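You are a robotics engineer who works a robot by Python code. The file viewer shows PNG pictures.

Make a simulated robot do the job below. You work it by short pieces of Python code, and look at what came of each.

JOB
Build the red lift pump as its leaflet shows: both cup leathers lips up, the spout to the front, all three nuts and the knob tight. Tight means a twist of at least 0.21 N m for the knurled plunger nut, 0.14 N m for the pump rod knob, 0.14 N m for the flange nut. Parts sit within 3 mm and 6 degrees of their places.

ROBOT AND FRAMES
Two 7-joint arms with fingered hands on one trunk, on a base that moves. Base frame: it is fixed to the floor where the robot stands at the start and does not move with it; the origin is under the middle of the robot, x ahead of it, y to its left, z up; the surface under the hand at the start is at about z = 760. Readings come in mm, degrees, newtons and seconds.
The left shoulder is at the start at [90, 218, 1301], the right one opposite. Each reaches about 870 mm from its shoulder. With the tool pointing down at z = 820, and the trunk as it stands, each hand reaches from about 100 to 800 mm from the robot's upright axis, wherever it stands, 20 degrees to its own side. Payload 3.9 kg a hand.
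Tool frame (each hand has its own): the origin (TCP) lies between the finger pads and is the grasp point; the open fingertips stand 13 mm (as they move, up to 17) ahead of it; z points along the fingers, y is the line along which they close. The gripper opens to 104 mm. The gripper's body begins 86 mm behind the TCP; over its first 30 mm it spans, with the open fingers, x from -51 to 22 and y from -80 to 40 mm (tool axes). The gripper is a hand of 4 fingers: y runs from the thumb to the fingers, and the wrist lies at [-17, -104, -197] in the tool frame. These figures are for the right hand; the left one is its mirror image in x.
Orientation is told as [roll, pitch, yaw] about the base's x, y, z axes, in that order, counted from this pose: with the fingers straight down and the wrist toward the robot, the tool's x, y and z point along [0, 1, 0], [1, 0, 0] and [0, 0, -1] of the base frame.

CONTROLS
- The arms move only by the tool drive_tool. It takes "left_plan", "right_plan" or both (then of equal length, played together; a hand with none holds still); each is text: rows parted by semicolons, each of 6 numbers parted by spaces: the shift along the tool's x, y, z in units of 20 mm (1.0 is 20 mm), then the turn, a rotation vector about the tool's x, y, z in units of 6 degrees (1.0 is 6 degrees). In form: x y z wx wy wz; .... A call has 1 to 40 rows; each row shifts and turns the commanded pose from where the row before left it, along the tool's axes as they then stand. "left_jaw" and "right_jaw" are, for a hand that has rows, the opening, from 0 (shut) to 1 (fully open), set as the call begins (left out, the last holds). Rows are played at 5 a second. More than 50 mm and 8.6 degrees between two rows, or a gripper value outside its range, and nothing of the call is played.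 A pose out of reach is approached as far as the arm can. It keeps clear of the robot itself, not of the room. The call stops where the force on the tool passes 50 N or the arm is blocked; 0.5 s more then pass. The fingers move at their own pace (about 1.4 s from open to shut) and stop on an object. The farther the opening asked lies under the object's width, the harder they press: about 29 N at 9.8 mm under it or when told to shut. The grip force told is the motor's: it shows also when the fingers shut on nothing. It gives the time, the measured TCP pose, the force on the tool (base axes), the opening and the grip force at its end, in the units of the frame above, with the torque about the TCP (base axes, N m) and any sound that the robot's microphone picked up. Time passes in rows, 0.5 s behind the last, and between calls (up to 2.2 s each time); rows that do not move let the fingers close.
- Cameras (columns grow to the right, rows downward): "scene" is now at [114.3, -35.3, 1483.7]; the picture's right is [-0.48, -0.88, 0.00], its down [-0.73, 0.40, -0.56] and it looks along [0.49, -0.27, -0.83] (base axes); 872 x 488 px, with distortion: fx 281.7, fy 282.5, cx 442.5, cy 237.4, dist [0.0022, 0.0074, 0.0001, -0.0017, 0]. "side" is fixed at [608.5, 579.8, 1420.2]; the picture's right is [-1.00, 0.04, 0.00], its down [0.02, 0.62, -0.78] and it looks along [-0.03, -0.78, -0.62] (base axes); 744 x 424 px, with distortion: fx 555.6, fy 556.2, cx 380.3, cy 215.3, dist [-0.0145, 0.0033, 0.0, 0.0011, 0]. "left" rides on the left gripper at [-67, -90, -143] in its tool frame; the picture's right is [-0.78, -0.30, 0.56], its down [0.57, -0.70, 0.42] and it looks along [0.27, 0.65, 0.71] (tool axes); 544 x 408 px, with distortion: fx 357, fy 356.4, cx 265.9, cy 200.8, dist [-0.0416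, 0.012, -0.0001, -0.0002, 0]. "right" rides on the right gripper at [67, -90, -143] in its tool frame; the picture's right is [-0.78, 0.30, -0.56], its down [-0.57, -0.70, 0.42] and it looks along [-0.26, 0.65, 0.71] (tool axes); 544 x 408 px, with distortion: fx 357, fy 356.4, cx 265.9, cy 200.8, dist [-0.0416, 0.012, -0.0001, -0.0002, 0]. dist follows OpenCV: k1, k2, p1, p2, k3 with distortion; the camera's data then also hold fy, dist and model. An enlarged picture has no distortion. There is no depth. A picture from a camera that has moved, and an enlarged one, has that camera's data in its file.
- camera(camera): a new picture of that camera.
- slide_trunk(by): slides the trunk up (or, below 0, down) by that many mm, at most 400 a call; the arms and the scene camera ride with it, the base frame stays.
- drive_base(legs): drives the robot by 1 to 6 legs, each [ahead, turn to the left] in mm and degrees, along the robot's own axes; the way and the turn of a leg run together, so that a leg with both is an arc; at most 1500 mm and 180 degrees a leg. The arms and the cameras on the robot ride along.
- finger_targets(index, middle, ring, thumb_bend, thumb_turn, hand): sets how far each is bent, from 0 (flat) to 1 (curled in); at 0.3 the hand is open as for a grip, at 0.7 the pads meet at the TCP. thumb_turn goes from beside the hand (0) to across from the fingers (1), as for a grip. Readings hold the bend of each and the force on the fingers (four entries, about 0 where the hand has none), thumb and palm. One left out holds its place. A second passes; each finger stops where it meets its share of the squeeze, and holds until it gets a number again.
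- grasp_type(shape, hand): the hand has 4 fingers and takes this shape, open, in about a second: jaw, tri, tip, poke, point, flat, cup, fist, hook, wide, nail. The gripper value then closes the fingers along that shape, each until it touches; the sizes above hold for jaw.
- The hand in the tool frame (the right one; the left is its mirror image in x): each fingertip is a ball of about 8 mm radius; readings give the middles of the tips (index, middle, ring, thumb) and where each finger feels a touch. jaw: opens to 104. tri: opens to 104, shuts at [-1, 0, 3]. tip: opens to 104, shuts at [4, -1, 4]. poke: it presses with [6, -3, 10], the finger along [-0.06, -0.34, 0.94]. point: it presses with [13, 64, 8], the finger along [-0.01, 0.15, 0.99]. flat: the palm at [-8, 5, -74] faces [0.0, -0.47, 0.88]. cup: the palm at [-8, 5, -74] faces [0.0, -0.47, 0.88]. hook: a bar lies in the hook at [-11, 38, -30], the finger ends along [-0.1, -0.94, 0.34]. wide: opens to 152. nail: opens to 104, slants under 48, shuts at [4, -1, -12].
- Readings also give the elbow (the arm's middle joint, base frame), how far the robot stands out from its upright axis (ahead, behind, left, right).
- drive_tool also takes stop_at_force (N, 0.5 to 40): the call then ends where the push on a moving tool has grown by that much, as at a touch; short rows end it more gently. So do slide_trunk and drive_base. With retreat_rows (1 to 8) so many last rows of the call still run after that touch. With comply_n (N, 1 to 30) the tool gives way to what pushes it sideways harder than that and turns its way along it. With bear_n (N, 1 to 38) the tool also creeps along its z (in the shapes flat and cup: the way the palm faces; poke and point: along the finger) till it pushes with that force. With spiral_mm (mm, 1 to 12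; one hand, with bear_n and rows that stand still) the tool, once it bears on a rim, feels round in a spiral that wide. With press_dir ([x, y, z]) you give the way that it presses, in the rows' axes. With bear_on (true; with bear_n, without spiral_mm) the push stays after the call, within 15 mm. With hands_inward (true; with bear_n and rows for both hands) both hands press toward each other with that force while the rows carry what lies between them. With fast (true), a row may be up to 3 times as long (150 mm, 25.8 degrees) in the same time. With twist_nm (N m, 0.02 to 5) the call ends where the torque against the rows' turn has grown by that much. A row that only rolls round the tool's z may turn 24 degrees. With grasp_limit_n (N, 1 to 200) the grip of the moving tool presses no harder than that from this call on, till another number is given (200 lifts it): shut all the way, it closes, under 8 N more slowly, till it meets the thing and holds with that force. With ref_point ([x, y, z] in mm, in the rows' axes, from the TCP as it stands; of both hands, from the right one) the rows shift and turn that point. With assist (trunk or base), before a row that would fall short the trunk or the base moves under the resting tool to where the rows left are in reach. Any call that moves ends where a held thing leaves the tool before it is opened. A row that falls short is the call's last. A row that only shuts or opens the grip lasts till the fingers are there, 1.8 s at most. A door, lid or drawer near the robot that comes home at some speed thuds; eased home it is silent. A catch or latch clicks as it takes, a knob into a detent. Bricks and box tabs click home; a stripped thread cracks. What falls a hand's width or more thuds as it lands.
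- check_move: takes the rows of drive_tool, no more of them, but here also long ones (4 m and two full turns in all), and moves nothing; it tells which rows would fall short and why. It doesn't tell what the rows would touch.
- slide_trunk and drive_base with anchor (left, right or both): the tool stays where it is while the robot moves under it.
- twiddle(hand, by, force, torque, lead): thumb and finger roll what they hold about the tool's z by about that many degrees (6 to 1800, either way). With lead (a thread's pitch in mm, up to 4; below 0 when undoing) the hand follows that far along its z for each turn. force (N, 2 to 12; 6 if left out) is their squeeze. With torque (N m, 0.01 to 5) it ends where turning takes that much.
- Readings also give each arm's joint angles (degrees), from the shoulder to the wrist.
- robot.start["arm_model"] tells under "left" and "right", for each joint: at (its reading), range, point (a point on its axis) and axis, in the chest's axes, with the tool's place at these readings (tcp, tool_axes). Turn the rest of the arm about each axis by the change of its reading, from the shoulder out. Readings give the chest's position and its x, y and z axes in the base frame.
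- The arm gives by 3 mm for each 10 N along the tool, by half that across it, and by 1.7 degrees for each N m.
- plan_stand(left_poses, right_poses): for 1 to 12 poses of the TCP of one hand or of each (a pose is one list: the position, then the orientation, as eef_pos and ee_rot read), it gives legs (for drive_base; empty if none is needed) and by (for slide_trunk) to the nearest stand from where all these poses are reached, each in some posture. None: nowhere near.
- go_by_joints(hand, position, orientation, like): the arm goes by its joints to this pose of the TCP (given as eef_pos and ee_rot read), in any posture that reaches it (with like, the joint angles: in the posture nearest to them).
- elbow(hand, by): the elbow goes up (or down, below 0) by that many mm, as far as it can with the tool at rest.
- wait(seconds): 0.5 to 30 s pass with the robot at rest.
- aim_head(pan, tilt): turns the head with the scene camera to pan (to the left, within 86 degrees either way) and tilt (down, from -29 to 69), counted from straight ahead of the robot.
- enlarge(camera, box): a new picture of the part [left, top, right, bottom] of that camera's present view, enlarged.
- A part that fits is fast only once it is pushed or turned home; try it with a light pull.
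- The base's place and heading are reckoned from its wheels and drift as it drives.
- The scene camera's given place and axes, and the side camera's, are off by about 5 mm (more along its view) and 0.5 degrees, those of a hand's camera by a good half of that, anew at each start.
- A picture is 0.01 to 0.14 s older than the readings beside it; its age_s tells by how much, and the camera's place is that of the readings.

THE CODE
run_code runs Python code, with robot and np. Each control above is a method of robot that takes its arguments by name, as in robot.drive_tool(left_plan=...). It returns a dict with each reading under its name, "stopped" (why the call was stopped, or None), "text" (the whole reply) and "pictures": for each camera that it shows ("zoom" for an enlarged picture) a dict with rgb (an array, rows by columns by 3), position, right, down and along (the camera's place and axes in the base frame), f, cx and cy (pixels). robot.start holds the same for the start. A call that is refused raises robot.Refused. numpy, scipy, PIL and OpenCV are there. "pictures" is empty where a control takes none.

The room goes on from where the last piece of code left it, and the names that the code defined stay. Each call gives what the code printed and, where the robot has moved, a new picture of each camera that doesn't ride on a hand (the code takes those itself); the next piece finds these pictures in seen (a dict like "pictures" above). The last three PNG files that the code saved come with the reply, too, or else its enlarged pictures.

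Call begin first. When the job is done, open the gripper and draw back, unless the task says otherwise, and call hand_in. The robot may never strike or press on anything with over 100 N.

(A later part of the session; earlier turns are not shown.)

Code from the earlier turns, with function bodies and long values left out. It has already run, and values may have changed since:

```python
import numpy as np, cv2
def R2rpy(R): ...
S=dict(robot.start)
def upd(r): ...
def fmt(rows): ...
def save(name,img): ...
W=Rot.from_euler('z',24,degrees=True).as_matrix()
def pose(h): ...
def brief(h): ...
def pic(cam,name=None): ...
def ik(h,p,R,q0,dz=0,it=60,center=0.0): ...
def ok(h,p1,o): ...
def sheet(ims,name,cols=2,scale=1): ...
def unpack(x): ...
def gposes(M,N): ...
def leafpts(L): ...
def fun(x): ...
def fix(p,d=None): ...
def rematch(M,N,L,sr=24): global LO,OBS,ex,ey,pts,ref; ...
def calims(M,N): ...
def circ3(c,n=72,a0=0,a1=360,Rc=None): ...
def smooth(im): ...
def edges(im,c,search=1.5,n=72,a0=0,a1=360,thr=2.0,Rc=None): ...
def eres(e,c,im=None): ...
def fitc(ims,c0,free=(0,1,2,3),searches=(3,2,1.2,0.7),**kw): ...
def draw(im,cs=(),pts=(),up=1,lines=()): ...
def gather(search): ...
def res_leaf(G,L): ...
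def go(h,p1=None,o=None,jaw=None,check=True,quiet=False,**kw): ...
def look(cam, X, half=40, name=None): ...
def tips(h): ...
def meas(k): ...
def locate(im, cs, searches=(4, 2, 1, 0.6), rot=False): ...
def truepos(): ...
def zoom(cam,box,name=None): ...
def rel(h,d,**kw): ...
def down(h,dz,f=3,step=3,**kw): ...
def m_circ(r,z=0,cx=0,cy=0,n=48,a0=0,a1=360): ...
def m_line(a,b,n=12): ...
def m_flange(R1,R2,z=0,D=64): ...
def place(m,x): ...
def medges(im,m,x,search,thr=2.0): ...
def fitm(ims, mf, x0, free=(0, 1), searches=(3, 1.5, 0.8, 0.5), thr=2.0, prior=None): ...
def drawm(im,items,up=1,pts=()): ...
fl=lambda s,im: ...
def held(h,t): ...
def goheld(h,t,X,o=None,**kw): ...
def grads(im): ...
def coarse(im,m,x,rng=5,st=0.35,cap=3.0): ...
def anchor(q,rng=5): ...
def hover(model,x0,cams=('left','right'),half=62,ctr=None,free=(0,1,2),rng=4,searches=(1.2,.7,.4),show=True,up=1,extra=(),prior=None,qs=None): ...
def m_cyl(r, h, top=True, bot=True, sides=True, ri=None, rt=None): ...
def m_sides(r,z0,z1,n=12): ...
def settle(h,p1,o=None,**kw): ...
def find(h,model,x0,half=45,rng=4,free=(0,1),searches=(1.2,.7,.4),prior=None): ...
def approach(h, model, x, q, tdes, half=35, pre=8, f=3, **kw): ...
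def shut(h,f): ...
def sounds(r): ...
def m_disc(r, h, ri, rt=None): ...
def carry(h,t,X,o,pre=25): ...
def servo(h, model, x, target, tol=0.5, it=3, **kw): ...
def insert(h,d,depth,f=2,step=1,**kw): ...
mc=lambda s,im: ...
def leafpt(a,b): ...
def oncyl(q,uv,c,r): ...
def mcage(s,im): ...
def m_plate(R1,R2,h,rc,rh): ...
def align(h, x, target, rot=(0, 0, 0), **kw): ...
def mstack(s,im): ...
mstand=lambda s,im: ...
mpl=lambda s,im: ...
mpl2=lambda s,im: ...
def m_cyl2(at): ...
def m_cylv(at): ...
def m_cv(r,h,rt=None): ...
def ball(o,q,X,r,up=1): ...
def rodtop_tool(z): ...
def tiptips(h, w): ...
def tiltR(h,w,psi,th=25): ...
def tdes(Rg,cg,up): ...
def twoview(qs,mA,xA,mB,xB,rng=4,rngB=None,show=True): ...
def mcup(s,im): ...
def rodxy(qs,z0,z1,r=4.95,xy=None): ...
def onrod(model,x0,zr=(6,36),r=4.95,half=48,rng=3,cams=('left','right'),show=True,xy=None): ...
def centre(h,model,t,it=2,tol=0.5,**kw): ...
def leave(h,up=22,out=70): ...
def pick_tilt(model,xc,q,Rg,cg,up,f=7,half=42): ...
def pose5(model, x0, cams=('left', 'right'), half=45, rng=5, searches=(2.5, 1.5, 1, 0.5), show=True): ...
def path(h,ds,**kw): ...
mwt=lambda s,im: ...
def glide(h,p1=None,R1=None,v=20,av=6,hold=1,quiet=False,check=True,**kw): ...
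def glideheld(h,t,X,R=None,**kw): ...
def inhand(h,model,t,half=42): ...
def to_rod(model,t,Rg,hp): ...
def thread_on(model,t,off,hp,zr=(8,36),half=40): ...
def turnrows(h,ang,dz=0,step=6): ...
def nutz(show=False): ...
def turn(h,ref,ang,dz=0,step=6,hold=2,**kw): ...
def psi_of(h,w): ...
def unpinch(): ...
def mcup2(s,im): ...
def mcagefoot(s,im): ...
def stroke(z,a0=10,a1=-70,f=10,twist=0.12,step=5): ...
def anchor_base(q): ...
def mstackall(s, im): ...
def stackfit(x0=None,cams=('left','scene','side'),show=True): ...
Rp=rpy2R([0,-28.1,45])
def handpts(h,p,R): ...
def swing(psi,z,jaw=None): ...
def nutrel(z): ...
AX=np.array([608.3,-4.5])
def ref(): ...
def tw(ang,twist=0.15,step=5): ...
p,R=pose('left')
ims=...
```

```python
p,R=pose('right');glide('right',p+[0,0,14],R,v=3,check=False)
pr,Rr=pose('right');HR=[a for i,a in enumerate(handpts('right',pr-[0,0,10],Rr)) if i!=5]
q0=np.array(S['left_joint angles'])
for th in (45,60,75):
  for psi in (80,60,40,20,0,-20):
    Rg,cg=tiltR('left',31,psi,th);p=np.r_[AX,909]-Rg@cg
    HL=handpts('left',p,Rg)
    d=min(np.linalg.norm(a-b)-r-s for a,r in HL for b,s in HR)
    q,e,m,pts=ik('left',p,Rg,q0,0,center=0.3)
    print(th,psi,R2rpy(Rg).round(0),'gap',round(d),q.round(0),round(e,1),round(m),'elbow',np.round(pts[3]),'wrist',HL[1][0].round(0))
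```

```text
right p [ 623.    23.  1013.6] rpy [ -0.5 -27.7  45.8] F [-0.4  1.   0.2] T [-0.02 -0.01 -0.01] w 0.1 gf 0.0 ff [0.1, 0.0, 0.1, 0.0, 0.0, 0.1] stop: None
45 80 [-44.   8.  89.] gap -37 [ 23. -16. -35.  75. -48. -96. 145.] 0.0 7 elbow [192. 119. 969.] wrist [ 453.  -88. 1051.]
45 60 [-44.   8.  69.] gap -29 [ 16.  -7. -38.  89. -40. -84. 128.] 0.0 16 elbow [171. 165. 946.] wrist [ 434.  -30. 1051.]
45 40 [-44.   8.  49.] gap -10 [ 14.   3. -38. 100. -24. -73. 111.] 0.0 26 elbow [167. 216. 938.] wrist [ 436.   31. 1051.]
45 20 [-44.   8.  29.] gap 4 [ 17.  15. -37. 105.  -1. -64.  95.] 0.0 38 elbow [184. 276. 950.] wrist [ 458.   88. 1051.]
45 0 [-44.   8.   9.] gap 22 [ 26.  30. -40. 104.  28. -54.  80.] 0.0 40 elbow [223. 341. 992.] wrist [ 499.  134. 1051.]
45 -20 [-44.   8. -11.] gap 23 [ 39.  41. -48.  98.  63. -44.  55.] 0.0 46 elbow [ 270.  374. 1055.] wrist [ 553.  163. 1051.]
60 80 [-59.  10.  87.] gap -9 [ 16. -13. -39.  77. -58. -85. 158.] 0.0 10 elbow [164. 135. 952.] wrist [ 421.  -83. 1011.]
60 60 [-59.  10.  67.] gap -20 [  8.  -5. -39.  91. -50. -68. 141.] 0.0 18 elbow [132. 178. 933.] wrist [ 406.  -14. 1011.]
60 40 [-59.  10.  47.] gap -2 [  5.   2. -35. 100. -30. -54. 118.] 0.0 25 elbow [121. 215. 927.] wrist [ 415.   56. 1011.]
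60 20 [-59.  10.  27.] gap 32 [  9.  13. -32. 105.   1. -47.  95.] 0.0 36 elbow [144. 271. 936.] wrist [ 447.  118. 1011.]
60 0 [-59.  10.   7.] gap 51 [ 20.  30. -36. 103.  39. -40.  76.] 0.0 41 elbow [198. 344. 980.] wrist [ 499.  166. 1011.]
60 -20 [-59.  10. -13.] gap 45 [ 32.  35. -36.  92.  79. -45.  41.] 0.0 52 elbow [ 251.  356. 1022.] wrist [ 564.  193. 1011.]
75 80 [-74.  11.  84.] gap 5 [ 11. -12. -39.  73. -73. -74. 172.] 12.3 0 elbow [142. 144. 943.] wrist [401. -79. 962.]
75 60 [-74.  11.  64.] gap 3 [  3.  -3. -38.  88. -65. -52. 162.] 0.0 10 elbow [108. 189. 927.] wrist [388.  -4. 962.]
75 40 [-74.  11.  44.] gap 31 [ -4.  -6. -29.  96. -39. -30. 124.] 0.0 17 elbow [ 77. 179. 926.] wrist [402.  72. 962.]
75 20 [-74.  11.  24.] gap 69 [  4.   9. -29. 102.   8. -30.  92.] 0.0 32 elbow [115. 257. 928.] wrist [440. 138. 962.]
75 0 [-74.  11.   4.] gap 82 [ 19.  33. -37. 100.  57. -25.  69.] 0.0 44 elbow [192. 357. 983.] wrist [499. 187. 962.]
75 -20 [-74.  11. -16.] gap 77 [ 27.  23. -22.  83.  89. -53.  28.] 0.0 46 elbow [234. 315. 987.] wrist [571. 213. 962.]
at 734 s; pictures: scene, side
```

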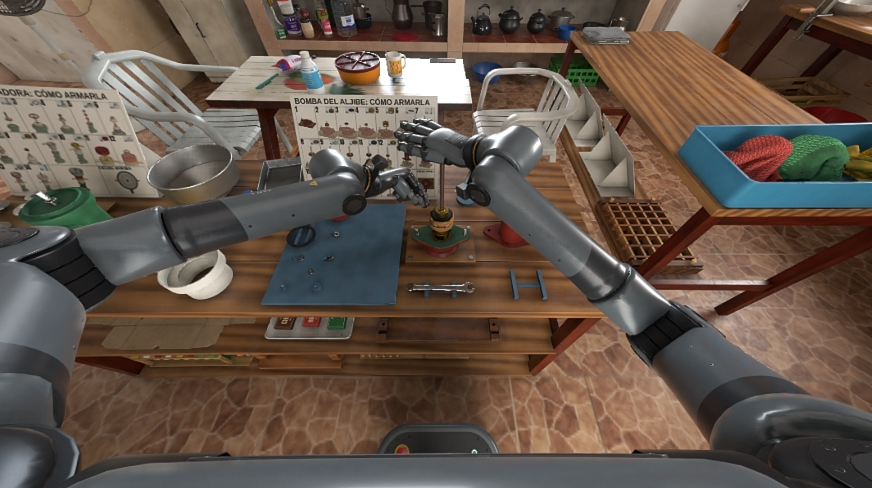

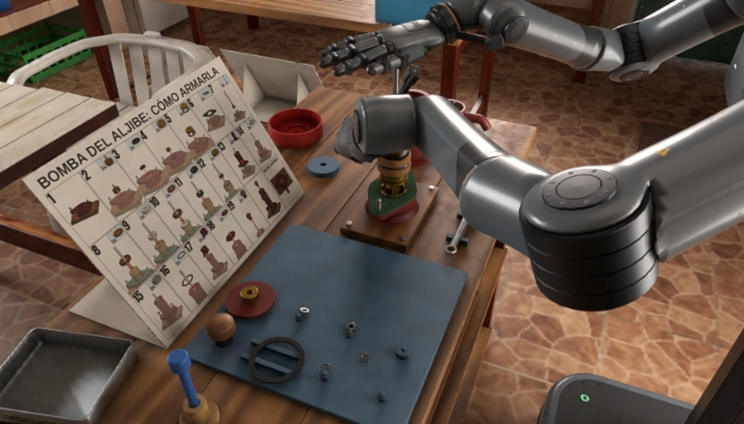

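```python
TH=48
Rg,cg=tiltR('left',31,0,TH)
p,R=pose('left');glide('left',p+[0,35,5],R,v=10,check=False)
go('left',jaw=0.42,check=False,quiet=True,hold=1)
C=np.r_[AX+[0,75],925]
glideheld('left',cg,C,Rg,av=3)
print(S['left_joint angles'],S['left_elbow'],S['chest position'])
upd(robot.elbow(hand='left',by=-120));print(S['left_joint angles'],S['left_elbow'],S['chest position']);brief('left')
def slow(ang,ref,step=1.5,h='left',dz=0,**kw):
    R=pose(h)[1];u=R.T@np.array([0,0,1.]);n=int(np.ceil(abs(ang)/step))+2
    w=np.ones(n);w[0]=w[-1]=.33;w[1]=w[-2]=.67;w/=w.sum()
    rows=[np.r_[u*dz*k/20,u*ang*k/6] for k in w]
    return upd(robot.drive_tool(**{h+'_plan':fmt(rows)},ref_point=[float(v) for v in ref],**kw))
for a in (12,12,-12,-12,-12,-8,20,24):
    slow(a,cg);print(round(psi_of('left',31)),(held('left',cg)-C).round(1),S['left_joint angles'],S['left_elbow'],S['chest position'],pose('right')[0].round(1),S['stopped'])
save('a.png',look('scene',[605,60,980],160)['rgb'])
```

```text
left p [608.6  69.7 932.1] rpy [-44.1   7.3  -8.2] F [ 0.3 -0.1  0. ] T [-0.02  0.02  0.  ] w 0.2 gf 10.0 ff [0.1, 0.0, 0.0, 0.1, 0.1, 0.0] stop: None
left p [609.9  77.6 923.5] rpy [-46.8   8.    8.9] F [-0.8 -0.1  0.1] T [ 0.02  0.01 -0.01] w 42.9 gf 0.1 ff [0.1, 0.1, 0.0, 0.0, 0.0, 0.0] stop: None
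[38.0, 60.0, -58.3, 109.8, 41.0, -31.7, 96.9] [396.5, 306.1, 1106.6] [0.2, 0.8, 1213.4]
[18.5, 33.7, -26.7, 108.6, 40.2, -54.8, 67.5] [325.7, 257.0, 990.3] [0.2, -0.2, 1211.2]
left p [610.1  77.9 923.4] rpy [-46.8   8.    8.9] F [ 0.4  1.3 -0.5] T [ 0.    0.   -0.03] w 42.9 gf 0.1 ff [0.0, 0.0, 0.0, 0.0, 0.0, 0.0] stop: None
12 [ 1.7  1.9 -0.1] [14.5, 28.1, -27.5, 111.5, 22.1, -58.1, 81.5] [299.0, 243.4, 968.1] [0.0, -0.3, 1211.2] [ 623.    23.  1013.5] None
24 [2.1 0.9 0.3] [11.8, 21.2, -29.1, 112.0, 4.8, -62.9, 93.5] [272.3, 218.5, 947.0] [0.1, -0.3, 1211.2] [ 623.    23.  1013.5] None
12 [ 1.3  0.6 -1.1] [14.1, 27.3, -27.2, 111.5, 21.3, -58.4, 81.4] [293.1, 240.7, 964.0] [0.1, -0.2, 1211.2] [ 623.    23.1 1013.5] None
0 [ 1.2 -0.1  1.1] [18.5, 33.4, -26.8, 108.6, 39.7, -55.1, 67.8] [321.4, 255.3, 986.2] [0.9, -0.0, 1212.9] [ 623.    23.  1013.4] None
-12 [ 2.1  0.7 -0.4] [23.7, 36.8, -26.4, 103.1, 58.4, -55.0, 50.9] [349.3, 257.2, 1006.3] [1.0, -0.0, 1212.9] [ 623.    23.  1013.5] None
-20 [ 2.3  1.9 -0.4] [27.7, 37.3, -25.9, 97.9, 69.4, -57.8, 39.0] [363.1, 248.8, 1017.1] [1.0, 0.1, 1212.9] [ 623.1   23.1 1013.5] None
0 [ 2.7 -0.4 -1.4] [18.6, 33.4, -26.8, 108.3, 40.1, -54.8, 67.5] [326.5, 255.1, 987.4] [0.9, 0.1, 1212.9] [ 623.    23.1 1013.5] None
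24 [ 2.   0.3 -1.7] [12.0, 22.2, -29.4, 112.3, 5.4, -62.7, 94.2] [273.8, 221.2, 950.2] [0.4, -0.3, 1211.8] [ 623.    23.  1013.4] None
at 762 s; pictures: scene, side, a.png
```

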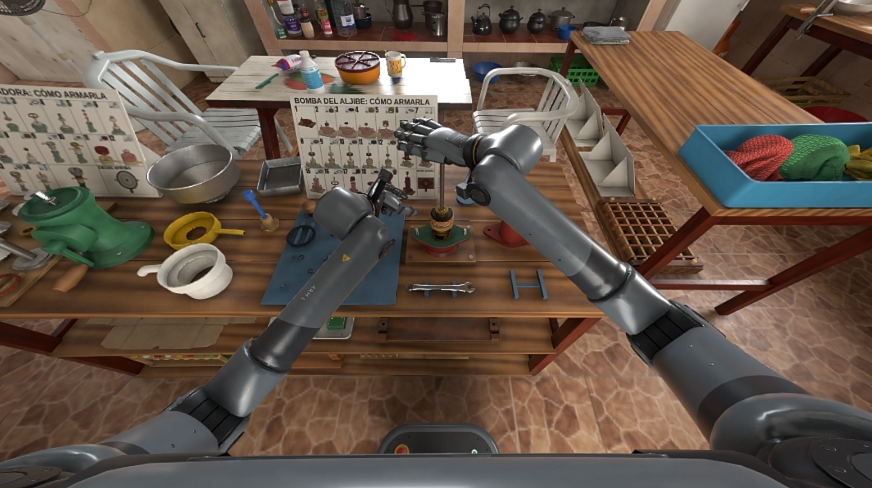

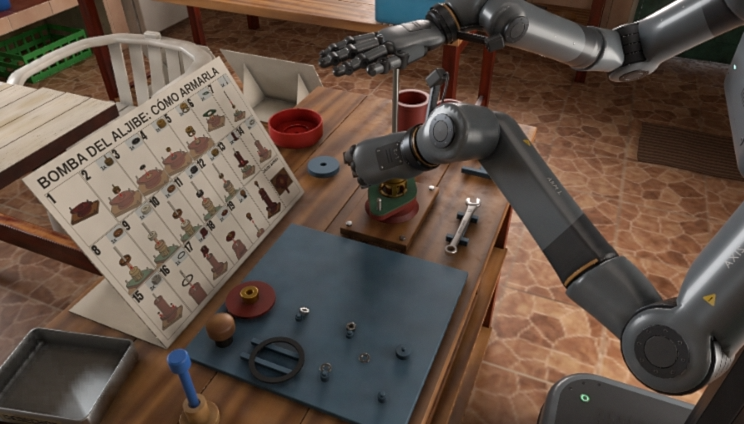

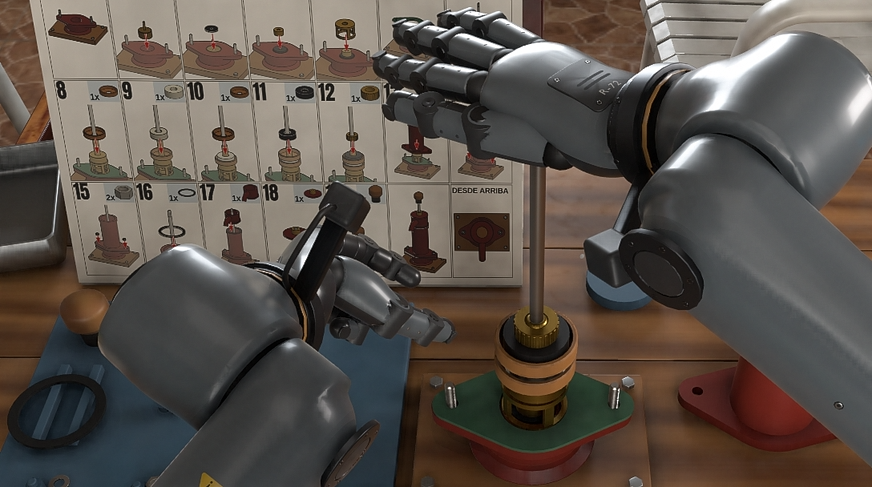

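```python
slow(-14,cg)
x=stackfit(show=False)
top=np.r_[x[:2]+np.radians([x[4],-x[3]])*100]
print('nut xy',top,'foot',x[:2])
PLxy=(top+x[:2])/2
tgt=np.array([621.5,25.2,1012])+np.r_[PLxy-[605.7,-2.9],0]
glide('right',tgt,Rp,v=3,check=False)
r=down('right',14,2,1)
r=upd(robot.drive_tool(right_plan=fmt([np.zeros(6)]*10),bear_n=20,bear_on=True));brief('right')
r=upd(robot.drive_tool(right_plan=fmt([np.zeros(6)]*8),bear_n=28,bear_on=True));brief('right')
x=stackfit()
```

```text
stack foot [-2.21 -0.35  0.01] tilt [0.86 0.83] (208, 0.17) [69, 124, 75]
nut xy [604.74  -6.35] foot [603.29  -4.85]
right p [ 620.1   25.  1013.6] rpy [ -0.1 -28.1  45. ] F [-0.9 -0.1  0.8] T [ 0.03 -0.03 -0.01] w 0.1 gf 0.1 ff [0.1, 0.0, 0.0, 0.0, 0.0, 0.0] stop: None
right p [ 620.8   23.8 1006.9] rpy [ -0.1 -27.9  45.1] F [0.4 0.9 0. ] T [ 0.    0.04 -0.04] w 0.1 gf 0.0 ff [0.0, 0.0, 0.0, 0.0, 0.0, 0.4] stop: stopped in row 9 (right hand): the force on the tool changed by as much as was asked; the commanded pose now lies on the row's line, as far along as the tool got
right p [ 619.6   24.7 1003.8] rpy [ -0.6 -27.5  45.4] F [ 0.  -0.3  2.7] T [-0.16  0.09 -0.02] w 0.1 gf 0.1 ff [0.0, 0.1, 0.1, 0.0, 0.0, 3.9] stop: stopped in row 5 (right hand): the force on the tool passed its limit at 91 N (the readings are from after the stop); the commanded pose is now the measured one
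right p [ 621.5   26.2 1003.5] rpy [ -1.1 -28.1  45.7] F [-0.6  0.6  2.4] T [-0.12  0.03 -0.03] w 0.1 gf 0.0 ff [0.1, 0.0, 0.0, 0.1, 0.0, 2.7] stop: stopped in row 4 (right hand): the force on the tool passed its limit at 82 N (the readings are from after the stop); the commanded pose is now the measured one
  stack foot [-2.06  0.13  0.26] tilt [1.22 0.43] (231, 0.15) [67, 128, 76]
at 771 s; hardest force stop 91 N; pictures: scene, side, a.png
```

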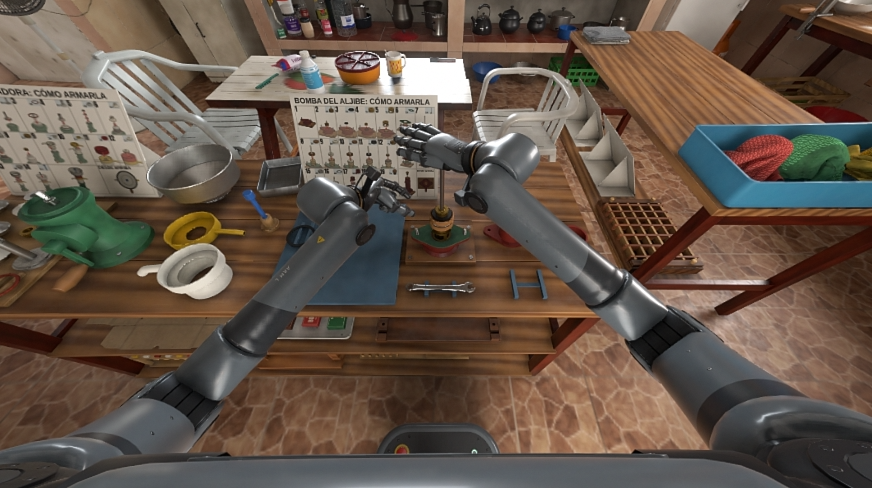

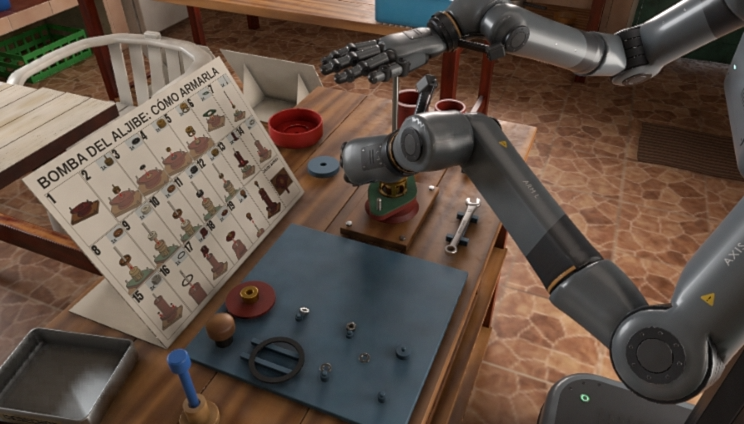

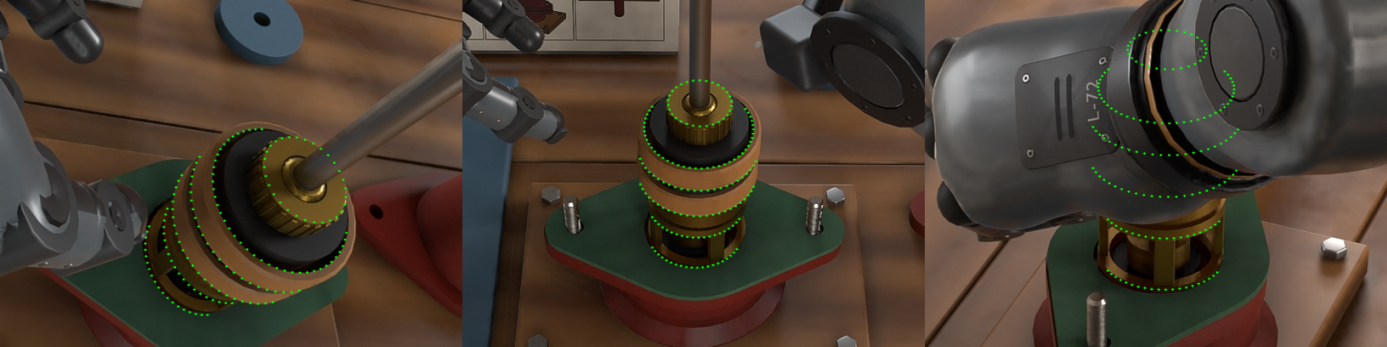

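```python
print(S['text'][-700:])
p,R=pose('right');glide('right',p+[0,0,20],R,v=3,check=False)
import linecache
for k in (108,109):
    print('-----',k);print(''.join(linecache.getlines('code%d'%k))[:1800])
x=stackfit(show=False)
ims=[look('scene',[605,-3,850],40)['rgb'],look('side',[605,-3,830],30)['rgb'],look('left',[605,-3,835],40)['rgb'],look('right',[605,-10,1075],40)['rgb']]
sheet(ims,'a.png',2,1)
```

```text
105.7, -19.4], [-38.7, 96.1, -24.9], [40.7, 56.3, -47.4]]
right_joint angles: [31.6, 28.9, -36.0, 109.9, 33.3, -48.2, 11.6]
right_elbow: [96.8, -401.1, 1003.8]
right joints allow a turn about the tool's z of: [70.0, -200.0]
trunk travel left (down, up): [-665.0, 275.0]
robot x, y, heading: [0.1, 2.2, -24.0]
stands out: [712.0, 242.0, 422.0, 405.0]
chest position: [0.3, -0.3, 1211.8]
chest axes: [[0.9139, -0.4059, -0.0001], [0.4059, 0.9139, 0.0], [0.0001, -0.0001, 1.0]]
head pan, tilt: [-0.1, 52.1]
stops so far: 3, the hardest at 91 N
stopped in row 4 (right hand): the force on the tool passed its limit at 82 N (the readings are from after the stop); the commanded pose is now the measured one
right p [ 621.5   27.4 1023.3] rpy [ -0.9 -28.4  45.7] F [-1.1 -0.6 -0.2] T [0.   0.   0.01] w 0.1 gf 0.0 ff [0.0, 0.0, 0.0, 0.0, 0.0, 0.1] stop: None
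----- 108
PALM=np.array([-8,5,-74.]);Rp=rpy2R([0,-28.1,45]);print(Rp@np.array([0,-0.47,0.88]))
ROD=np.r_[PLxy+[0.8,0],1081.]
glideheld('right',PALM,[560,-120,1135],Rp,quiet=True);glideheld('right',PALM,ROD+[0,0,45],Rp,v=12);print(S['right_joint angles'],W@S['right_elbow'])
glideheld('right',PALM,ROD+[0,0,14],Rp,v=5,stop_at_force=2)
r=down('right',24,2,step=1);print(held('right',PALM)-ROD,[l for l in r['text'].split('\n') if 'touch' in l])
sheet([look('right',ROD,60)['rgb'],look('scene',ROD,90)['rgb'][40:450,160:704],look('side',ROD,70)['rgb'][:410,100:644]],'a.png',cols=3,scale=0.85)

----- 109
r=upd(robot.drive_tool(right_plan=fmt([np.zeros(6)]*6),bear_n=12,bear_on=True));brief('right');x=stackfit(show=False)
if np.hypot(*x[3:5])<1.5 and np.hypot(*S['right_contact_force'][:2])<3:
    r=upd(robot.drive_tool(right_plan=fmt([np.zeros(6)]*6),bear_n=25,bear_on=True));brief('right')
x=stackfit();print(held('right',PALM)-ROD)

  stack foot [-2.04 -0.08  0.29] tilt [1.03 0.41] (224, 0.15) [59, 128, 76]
at 773 s; pictures: scene, side, a.png
```

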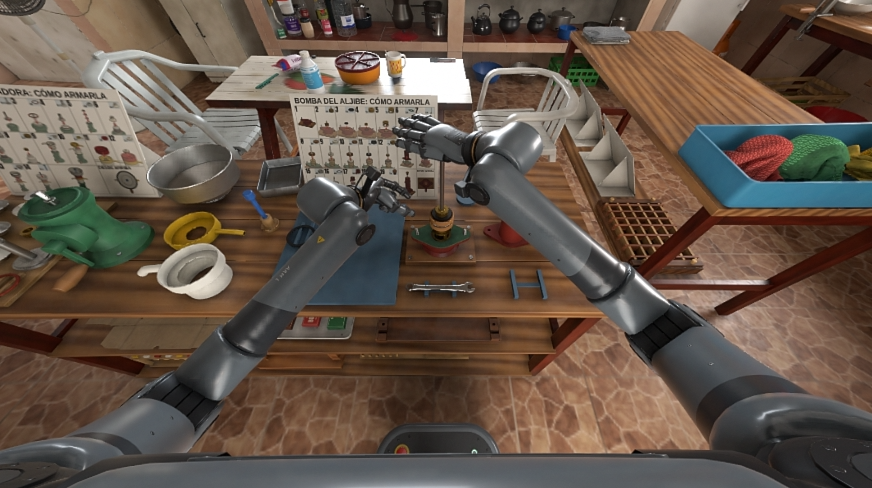

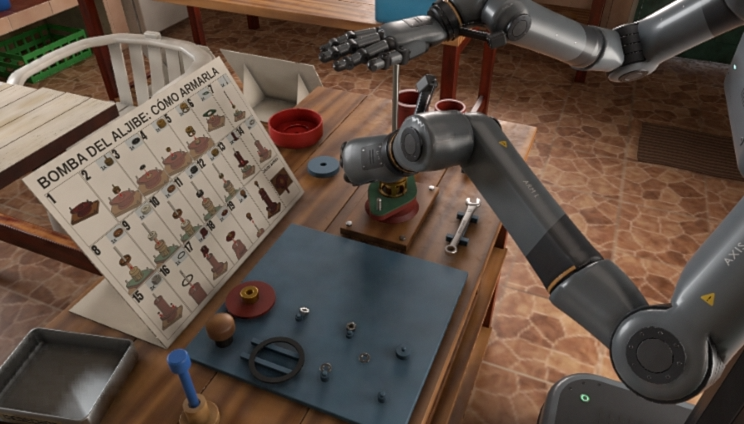

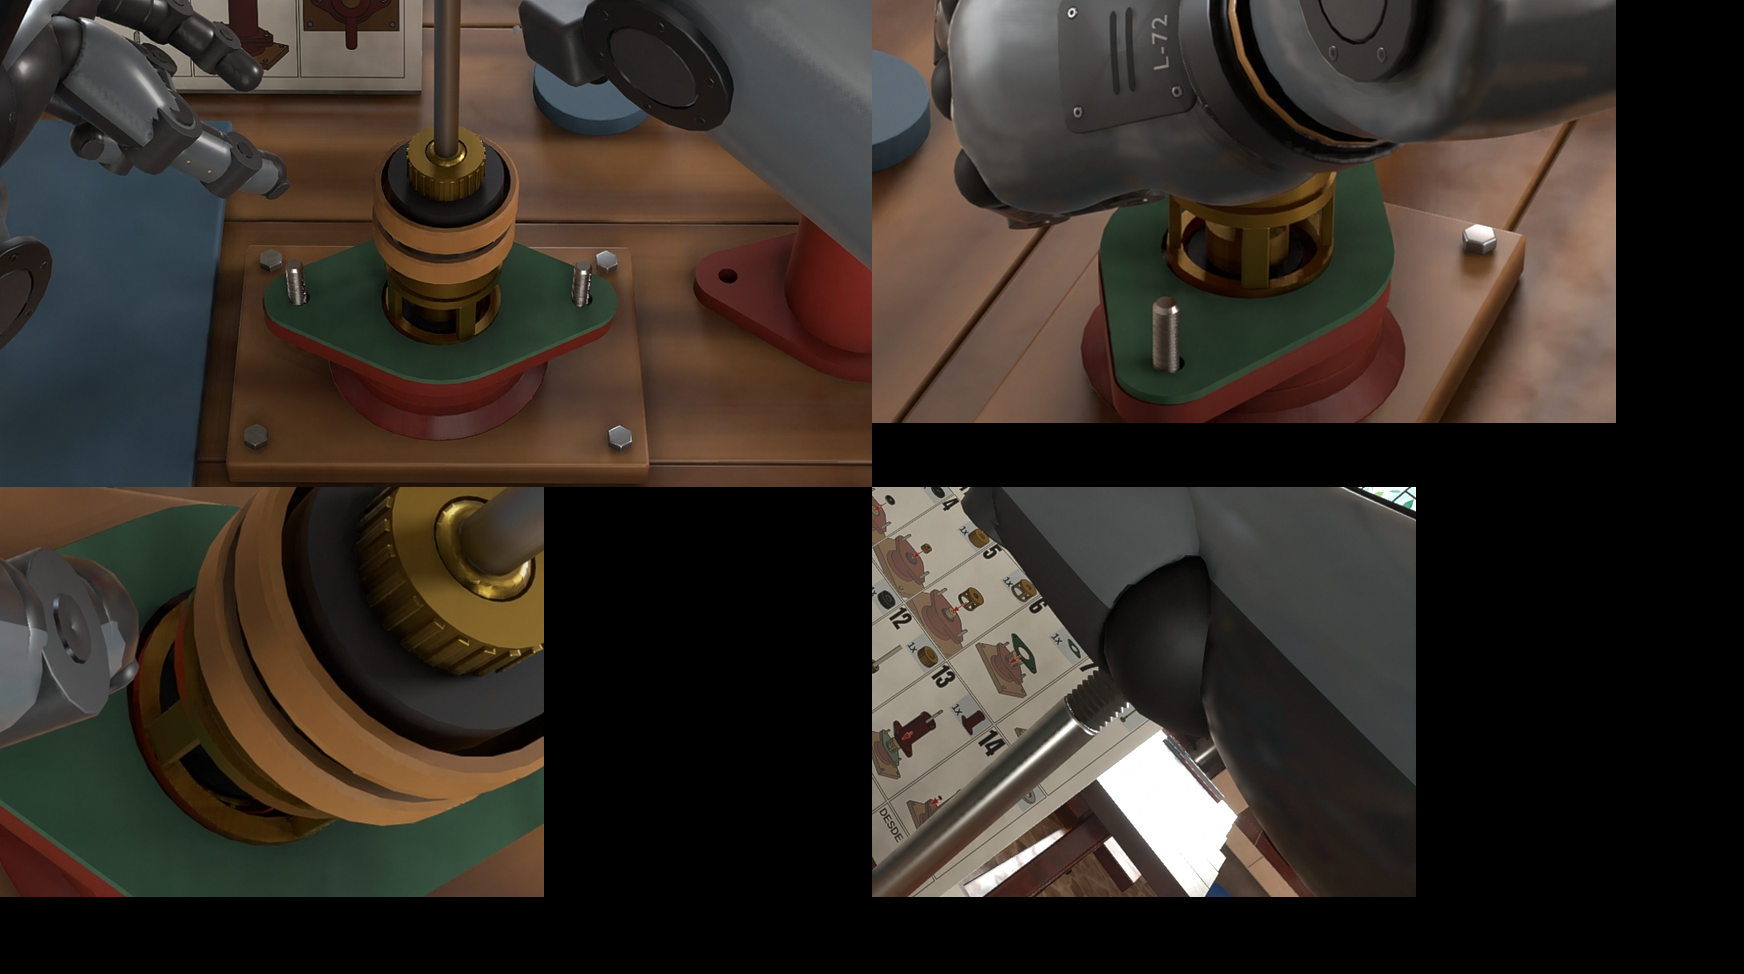

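```python
def F(h): return W@np.array(S.get(h+'_mean force') if 'mean force' in S['text'] else S[h+'_contact_force'])
def nudge(h,d,hold=2,n=2):
    R=pose(h)[1];r=upd(robot.drive_tool(**{h+'_plan':fmt([np.r_[R.T@np.array(d,float)/20/n,0,0,0]]*n+[np.zeros(6)]*hold)}))
    if r.get('stopped'): raise RuntimeError(r['stopped'])
    return F(h)
def palm(target,maxn=16):
    for k in range(maxn):
        f=nudge('right',[0,0,-1.0 if k<12 else -0.7]);print('  ',pose('right')[0].round(1),f.round(1))
        if f[2]>target or np.hypot(*f[:2])>5: break
glide('right',np.array([617.5,21.5,1011]),Rp,v=3,check=False)
palm(17)
x=stackfit()
```

```text
right p [ 617.1   18.6 1010.9] rpy [ -0.  -28.1  45.1] F [-1.  -0.3  0.5] T [ 0.03 -0.02  0.01] w 0.1 gf 0.1 ff [0.0, 0.0, 0.0, 0.0, 0.0, 0.0] stop: None
   [ 616.7   18.9 1009.8] [ 0.2 -0.1  0.4]
   [ 617.2   20.3 1008.9] [0.2 0.2 1. ]
   [ 617.    20.2 1008.5] [ 0.5 -0.2  2.3]
   [ 616.9   19.7 1008.3] [ 0.  -0.2  4.1]
   [ 616.9   19.7 1008.3] [ 0.2 -0.3  4.1]
   [ 617.    19.6 1008. ] [0.3 0.2 6. ]
   [ 616.6   19.7 1007.8] [ 0.8 -0.2  6.8]
   [ 617.1   21.  1006.7] [ 0.5 -0.3  8.3]
   [ 617.    20.8 1006.6] [0.9 0.  8.7]
   [ 617.1   20.7 1006.5] [ 0.6 -0.1 10.3]
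   [ 616.2   19.8 1007.2] [ 1.  -0.5 11.3]
   [ 616.4   19.6 1007.2] [ 1.4 -0.3 11.3]
   [ 616.5   19.7 1007.1] [ 0.9 -0.2 12.6]
   [ 616.5   19.7 1007.1] [ 1.1 -0.3 12.9]
   [ 616.4   19.6 1007. ] [ 1.  -0.1 14.7]
   [ 616.4   19.6 1006.9] [ 1.  -0.3 15.7]
  stack foot [-2.01  0.17  0.28] tilt [1.1  0.19] (221, 0.16) [64, 131, 76]
at 789 s; pictures: scene, side, a.png
```

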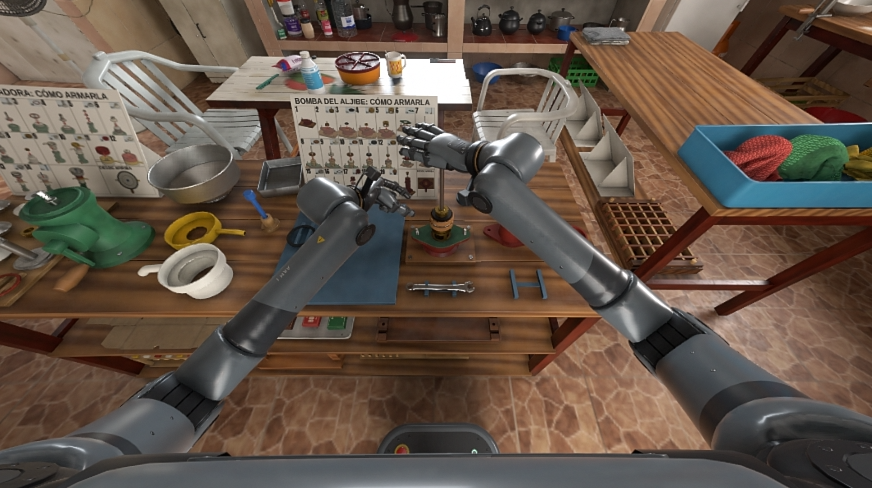

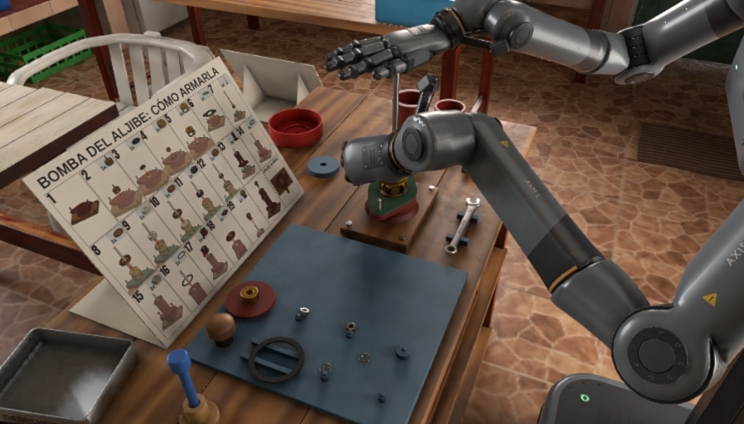

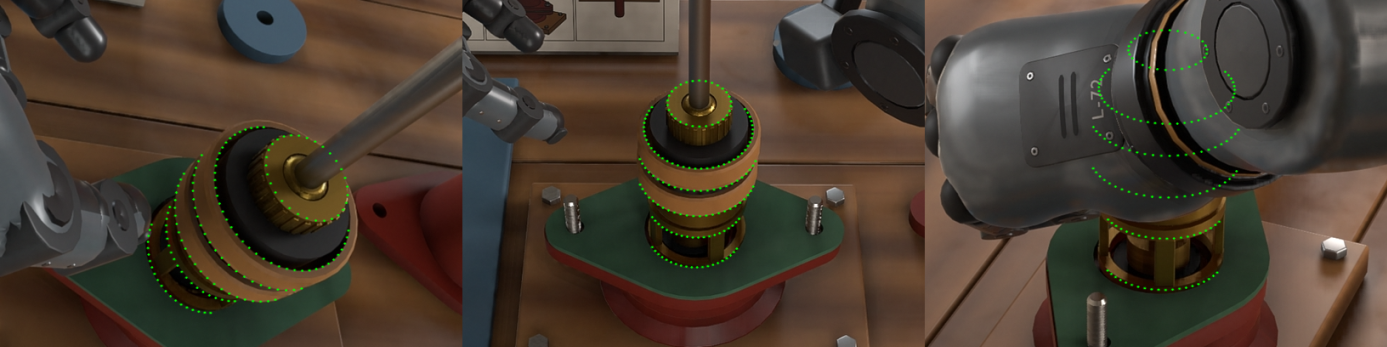

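```python
nudge('right',[0,0,18],n=10)
e1=np.array([1,1,0])/2**.5;e2=np.array([1,-1,0])/2**.5
c0=np.array([616.7,19.8,1013.])
for a,b in ((-7,0),(-14,0),(-14,-7),(-7,-7),(-7,6),(-21,-3)):
    glide('right',c0+a*e1+b*e2,Rp,v=3,check=False,quiet=True)
    for k in range(16):
        f=nudge('right',[0,0,-1.0],hold=2,n=1)
        if f[2]>1.5: break
    print(a,b,pose('right')[0].round(1),f.round(1),S['right_finger forces'])
    nudge('right',[0,0,7],n=3,hold=0)
x=stackfit()
```

```text
-7 0 [ 611.    13.1 1008.6] [ 0.2 -0.5  1.5] [0.0, 0.0, 0.1, 0.0, 0.0, 1.9]
-14 0 [ 607.3    9.4 1006.4] [ 0.  -0.2  2. ] [0.0, 0.2, 0.1, 0.1, 0.1, 1.9]
-14 -7 [ 602.8   14.4 1005.8] [-0.  -0.4  2. ] [0.1, 0.1, 0.1, 0.1, 0.0, 2.0]
-7 -7 [ 606.5   20.8 1009. ] [ 0.4 -0.1  2.9] [0.1, 0.1, 0.0, 0.1, 0.1, 3.2]
-7 6 [ 614.8   10.  1008.9] [-0.2  0.1  1.9] [0.0, 0.0, 0.0, 0.0, 0.0, 2.0]
-21 -3 [ 601.1    7.2 1005.1] [ 0.3 -0.4  1.5] [0.0, 1.4, 0.0, 0.0, 0.0, 0.3]
  stack foot [-1.83  0.24 -0.11] tilt [1.18 0.42] (195, 0.19) [62, 125, 78]
at 834 s; pictures: scene, side, a.png
```

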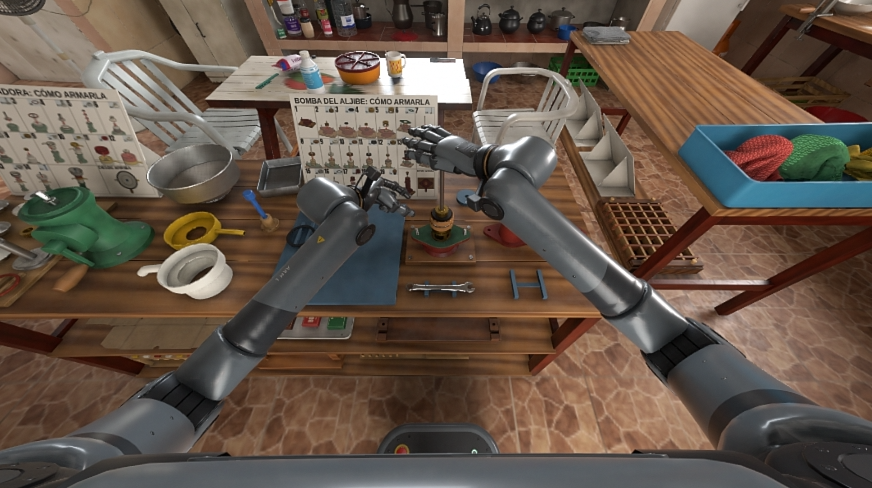

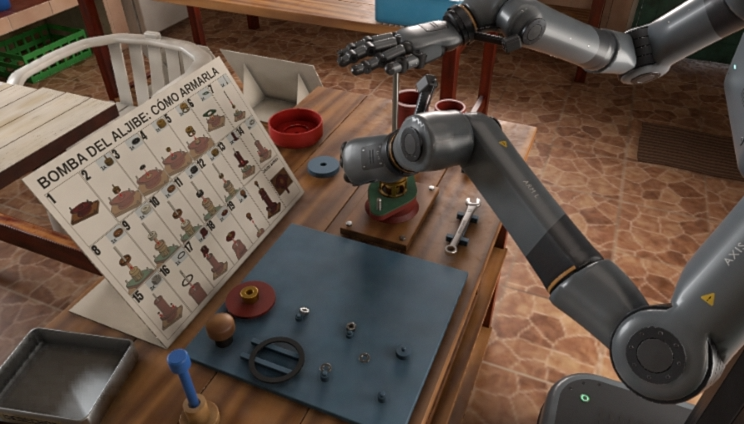

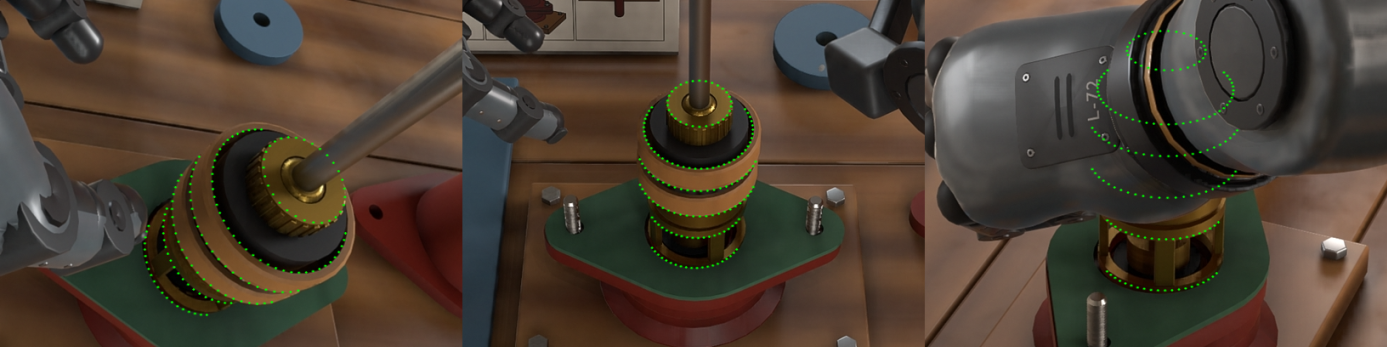

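```python
p,R=pose('right');glide('right',p+[0,0,35],R,v=10,check=False,quiet=True)
p,R=pose('right');glide('right',p+[-40,-130,0],R,v=20,quiet=True)
upd(robot.grasp_type(shape='tip',hand='right'));go('right',jaw=0.72,check=False,quiet=True,hold=2)
print(S['right_fingertips'],S['right_gripper_width'],tiptips('right',60.8))
Rr,cr=tiltR('right',60.8,-20,60)
print(R2rpy(Rr),[(Rr@(np.array(t)-cr)).round(0) for t in S['right_fingertips']])
q0=np.array(S['right_joint angles'])
for back in (90,0):
    X=np.r_[PLxy,870]-Rr[:,2]*back
    q,e,m,pts=ik('right',X-Rr@cr,Rr,q0,0,center=0.3);print(X.round(0),q.round(0),e,m,pts[3].round(0),ok('right',X-Rr@cr,Rr))
print(pose('right')[0],q0)
save('a.png',look('scene',[605,-60,950],160)['rgb'])
```

```text
[[11.5, 44.7, 5.0], [-10.0, -2.9, -45.8], [-30.2, -6.0, -54.1], [-0.1, -45.7, 3.0]] 78.0 (array([ 9.77, 35.4 ,  4.  ]), array([  0. , -36.6,   3.2]))
[ 59.51   6.35 -24.46] [array([ 43., -15.,  -0.]), array([-22., -45.,  12.]), array([-33., -59.,  -0.]), array([-42.,  16.,   1.])]
[577. -78. 915.] [ -1.  23. -25. 117.  14. -43.  84.] 1.6912842779938865e-13 27.45835543620035 [  94. -324.  941.] True
[604.  -6. 870.] [  6.  13. -31. 101.   2. -37.  89.] 4.392979695314195e-13 36.28812122389369 [ 125. -273.  931.] True
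[ 560.72 -124.5  1046.2 ] [ 14.3  50.5 -14.3 129.5  58.1 -49.8   2.7]
at 841 s; pictures: scene, side, a.png
```

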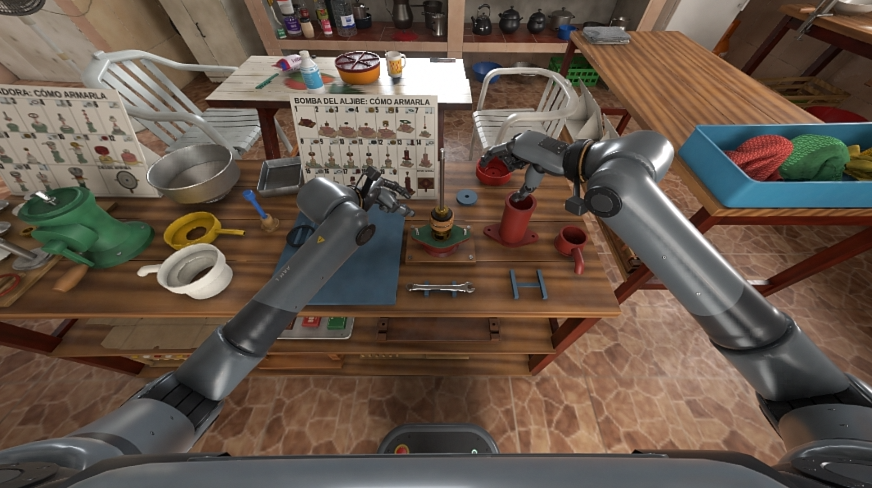

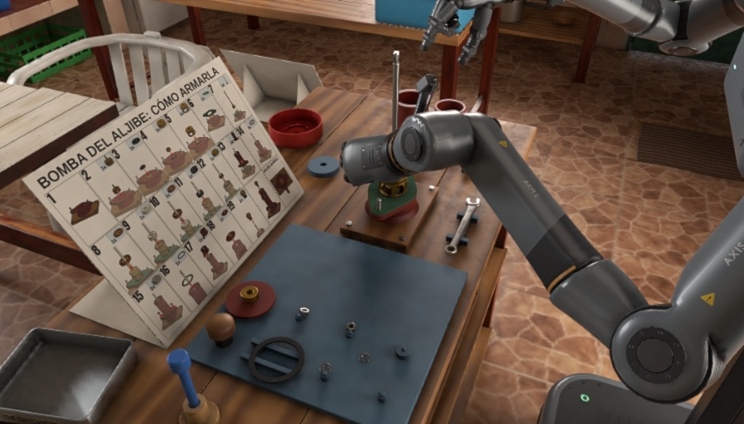

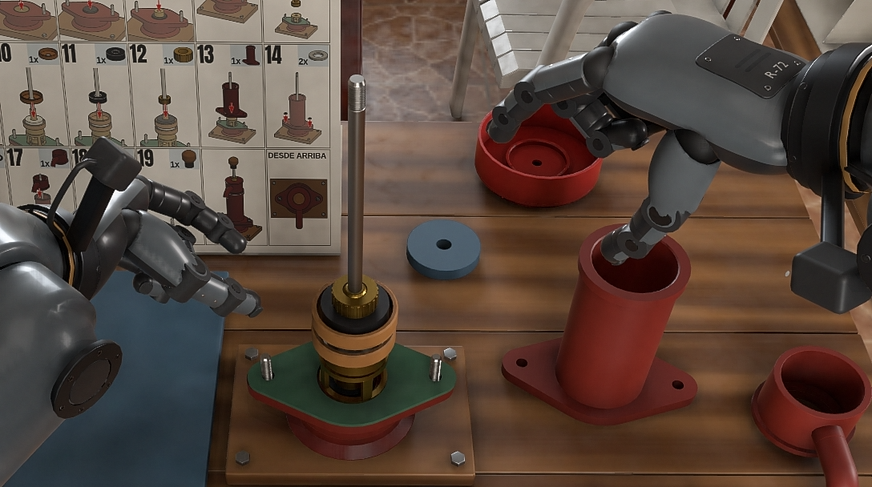

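```python
G=np.r_[PLxy,870]
glideheld('right',cr,G-Rr[:,2]*90+[0,0,70],Rr,av=4,quiet=True)
glideheld('right',cr,G-Rr[:,2]*70,Rr,v=10);print(S['right_joint angles'])
x=stackfit(cams=('left','scene','right'))
q=look('right',np.r_[PLxy,870],60);qa=anchor(q);print(qa['anch'])
z=nutz();save('b.png',nutz.img)
```

```text
right p [580.4 -64.9 901.6] rpy [ 59.4   6.6 -24.5] F [-0.5 -0.6 -0.2] T [ 0.03  0.   -0.02] w 78.1 gf 0.1 ff [0.0, 0.0, 0.1, 0.0, 0.0, 0.0] stop: None
[-1.2, 13.0, -22.5, 113.3, 12.4, -45.0, 75.5]
  stack foot [-1.61  0.04 -0.34] tilt [1.14 0.47] (242, 0.17) [57, 118, 59]
(array([-0.3,  0.9, -1. ]), 43, 0.11)
  nut top over follower 13.16 59 0.09 81 0.08 cup seen at [-0.1 -2.7]
at 851 s; pictures: scene, side, a.png, b.png
```

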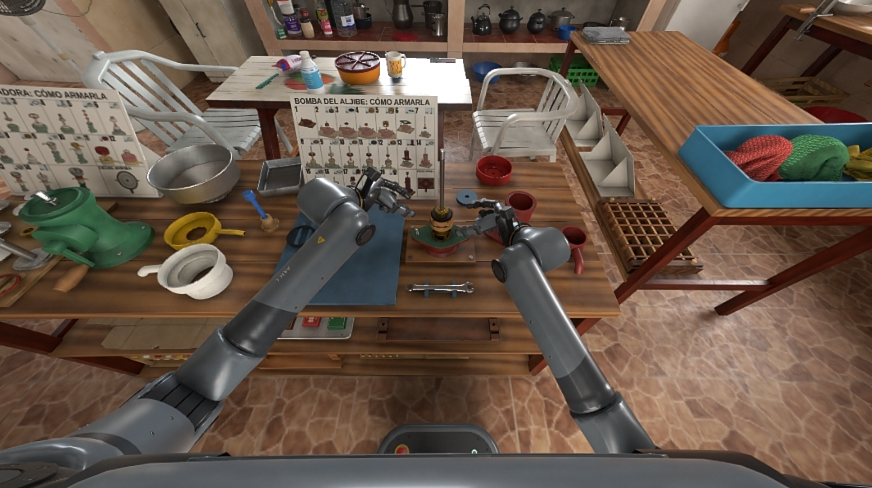

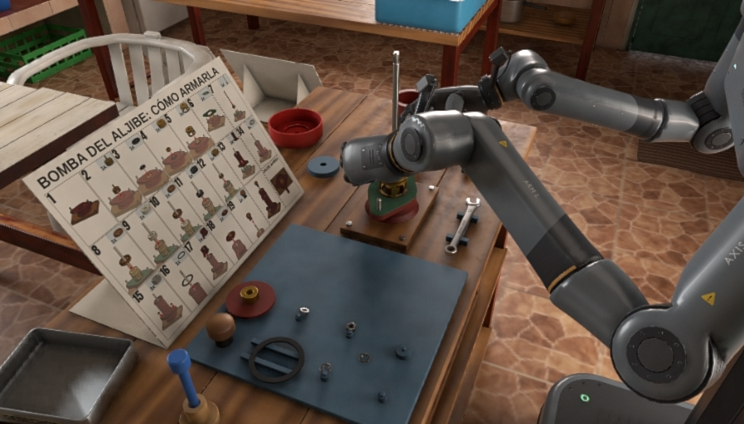

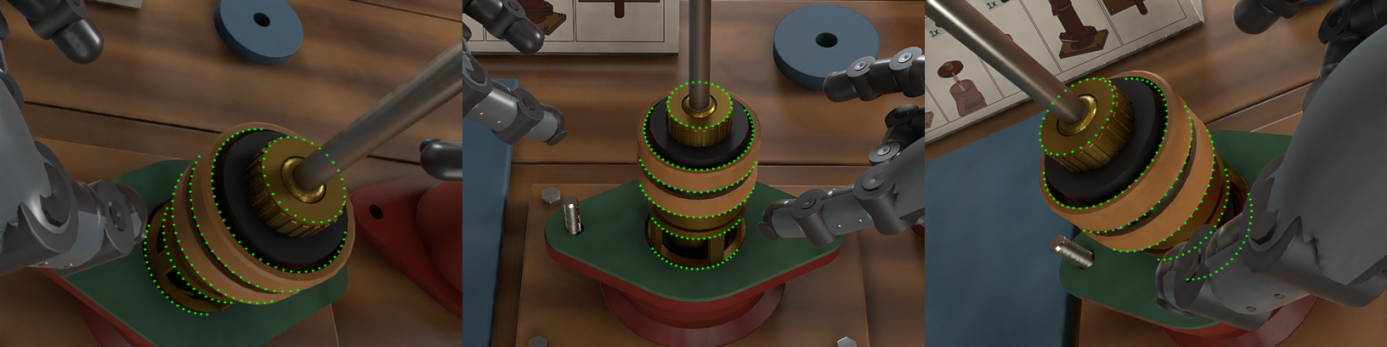

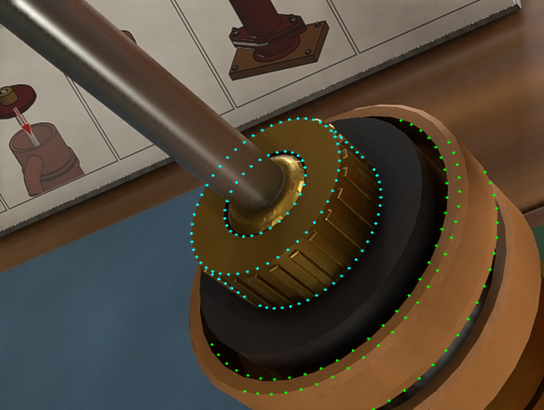

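```python
G=np.r_[605.1,-6.8,871.]
r=goheld('right',cr,G-Rr[:,2]*20,Rr,stop_at_force=2,step=6)
if not r['stopped']: r=goheld('right',cr,G,Rr,stop_at_force=2,step=3)
print(held('right',cr))
ims=[look('right',G,55)['rgb'],look('scene',G,55)['rgb']]
if not r['stopped']:
    go('right',jaw=0.62,check=False,hold=2,grasp_limit_n=6);print(S['right_fingertips'])
    ims+=[look('left',G,55)['rgb'],look('scene',G,55)['rgb']]
sheet(ims,'a.png',2,1)
```

```text
right p [598.1 -26.4 880.2] rpy [ 59.6   6.3 -24.4] F [-0.1 -0.9  0.1] T [-0.01 -0.02  0.01] w 78.1 gf 0.1 ff [0.1, 0.0, 0.1, 0.1, 0.0, 0.0] stop: None
right p [603.7 -14.  867.4] rpy [ 59.6   6.3 -24.4] F [ 0.8 -0.2  0.1] T [0.04 0.04 0.02] w 78.1 gf 0.0 ff [0.0, 0.0, 0.1, 0.0, 0.1, 0.1] stop: None
[605.67  -8.76 869.84]
right p [603.7 -14.2 867.3] rpy [ 59.6   6.3 -24.4] F [-0.5  0.6  0. ] T [ 0.04 -0.02  0.  ] w 67.9 gf 0.1 ff [0.1, 0.0, 0.1, 0.0, 0.0, 0.1] stop: None
[[10.1, 37.9, 5.0], [-10.0, -2.9, -45.8], [-30.2, -6.0, -54.1], [0.4, -41.8, 3.1]]
at 856 s; pictures: scene, side, a.png
```

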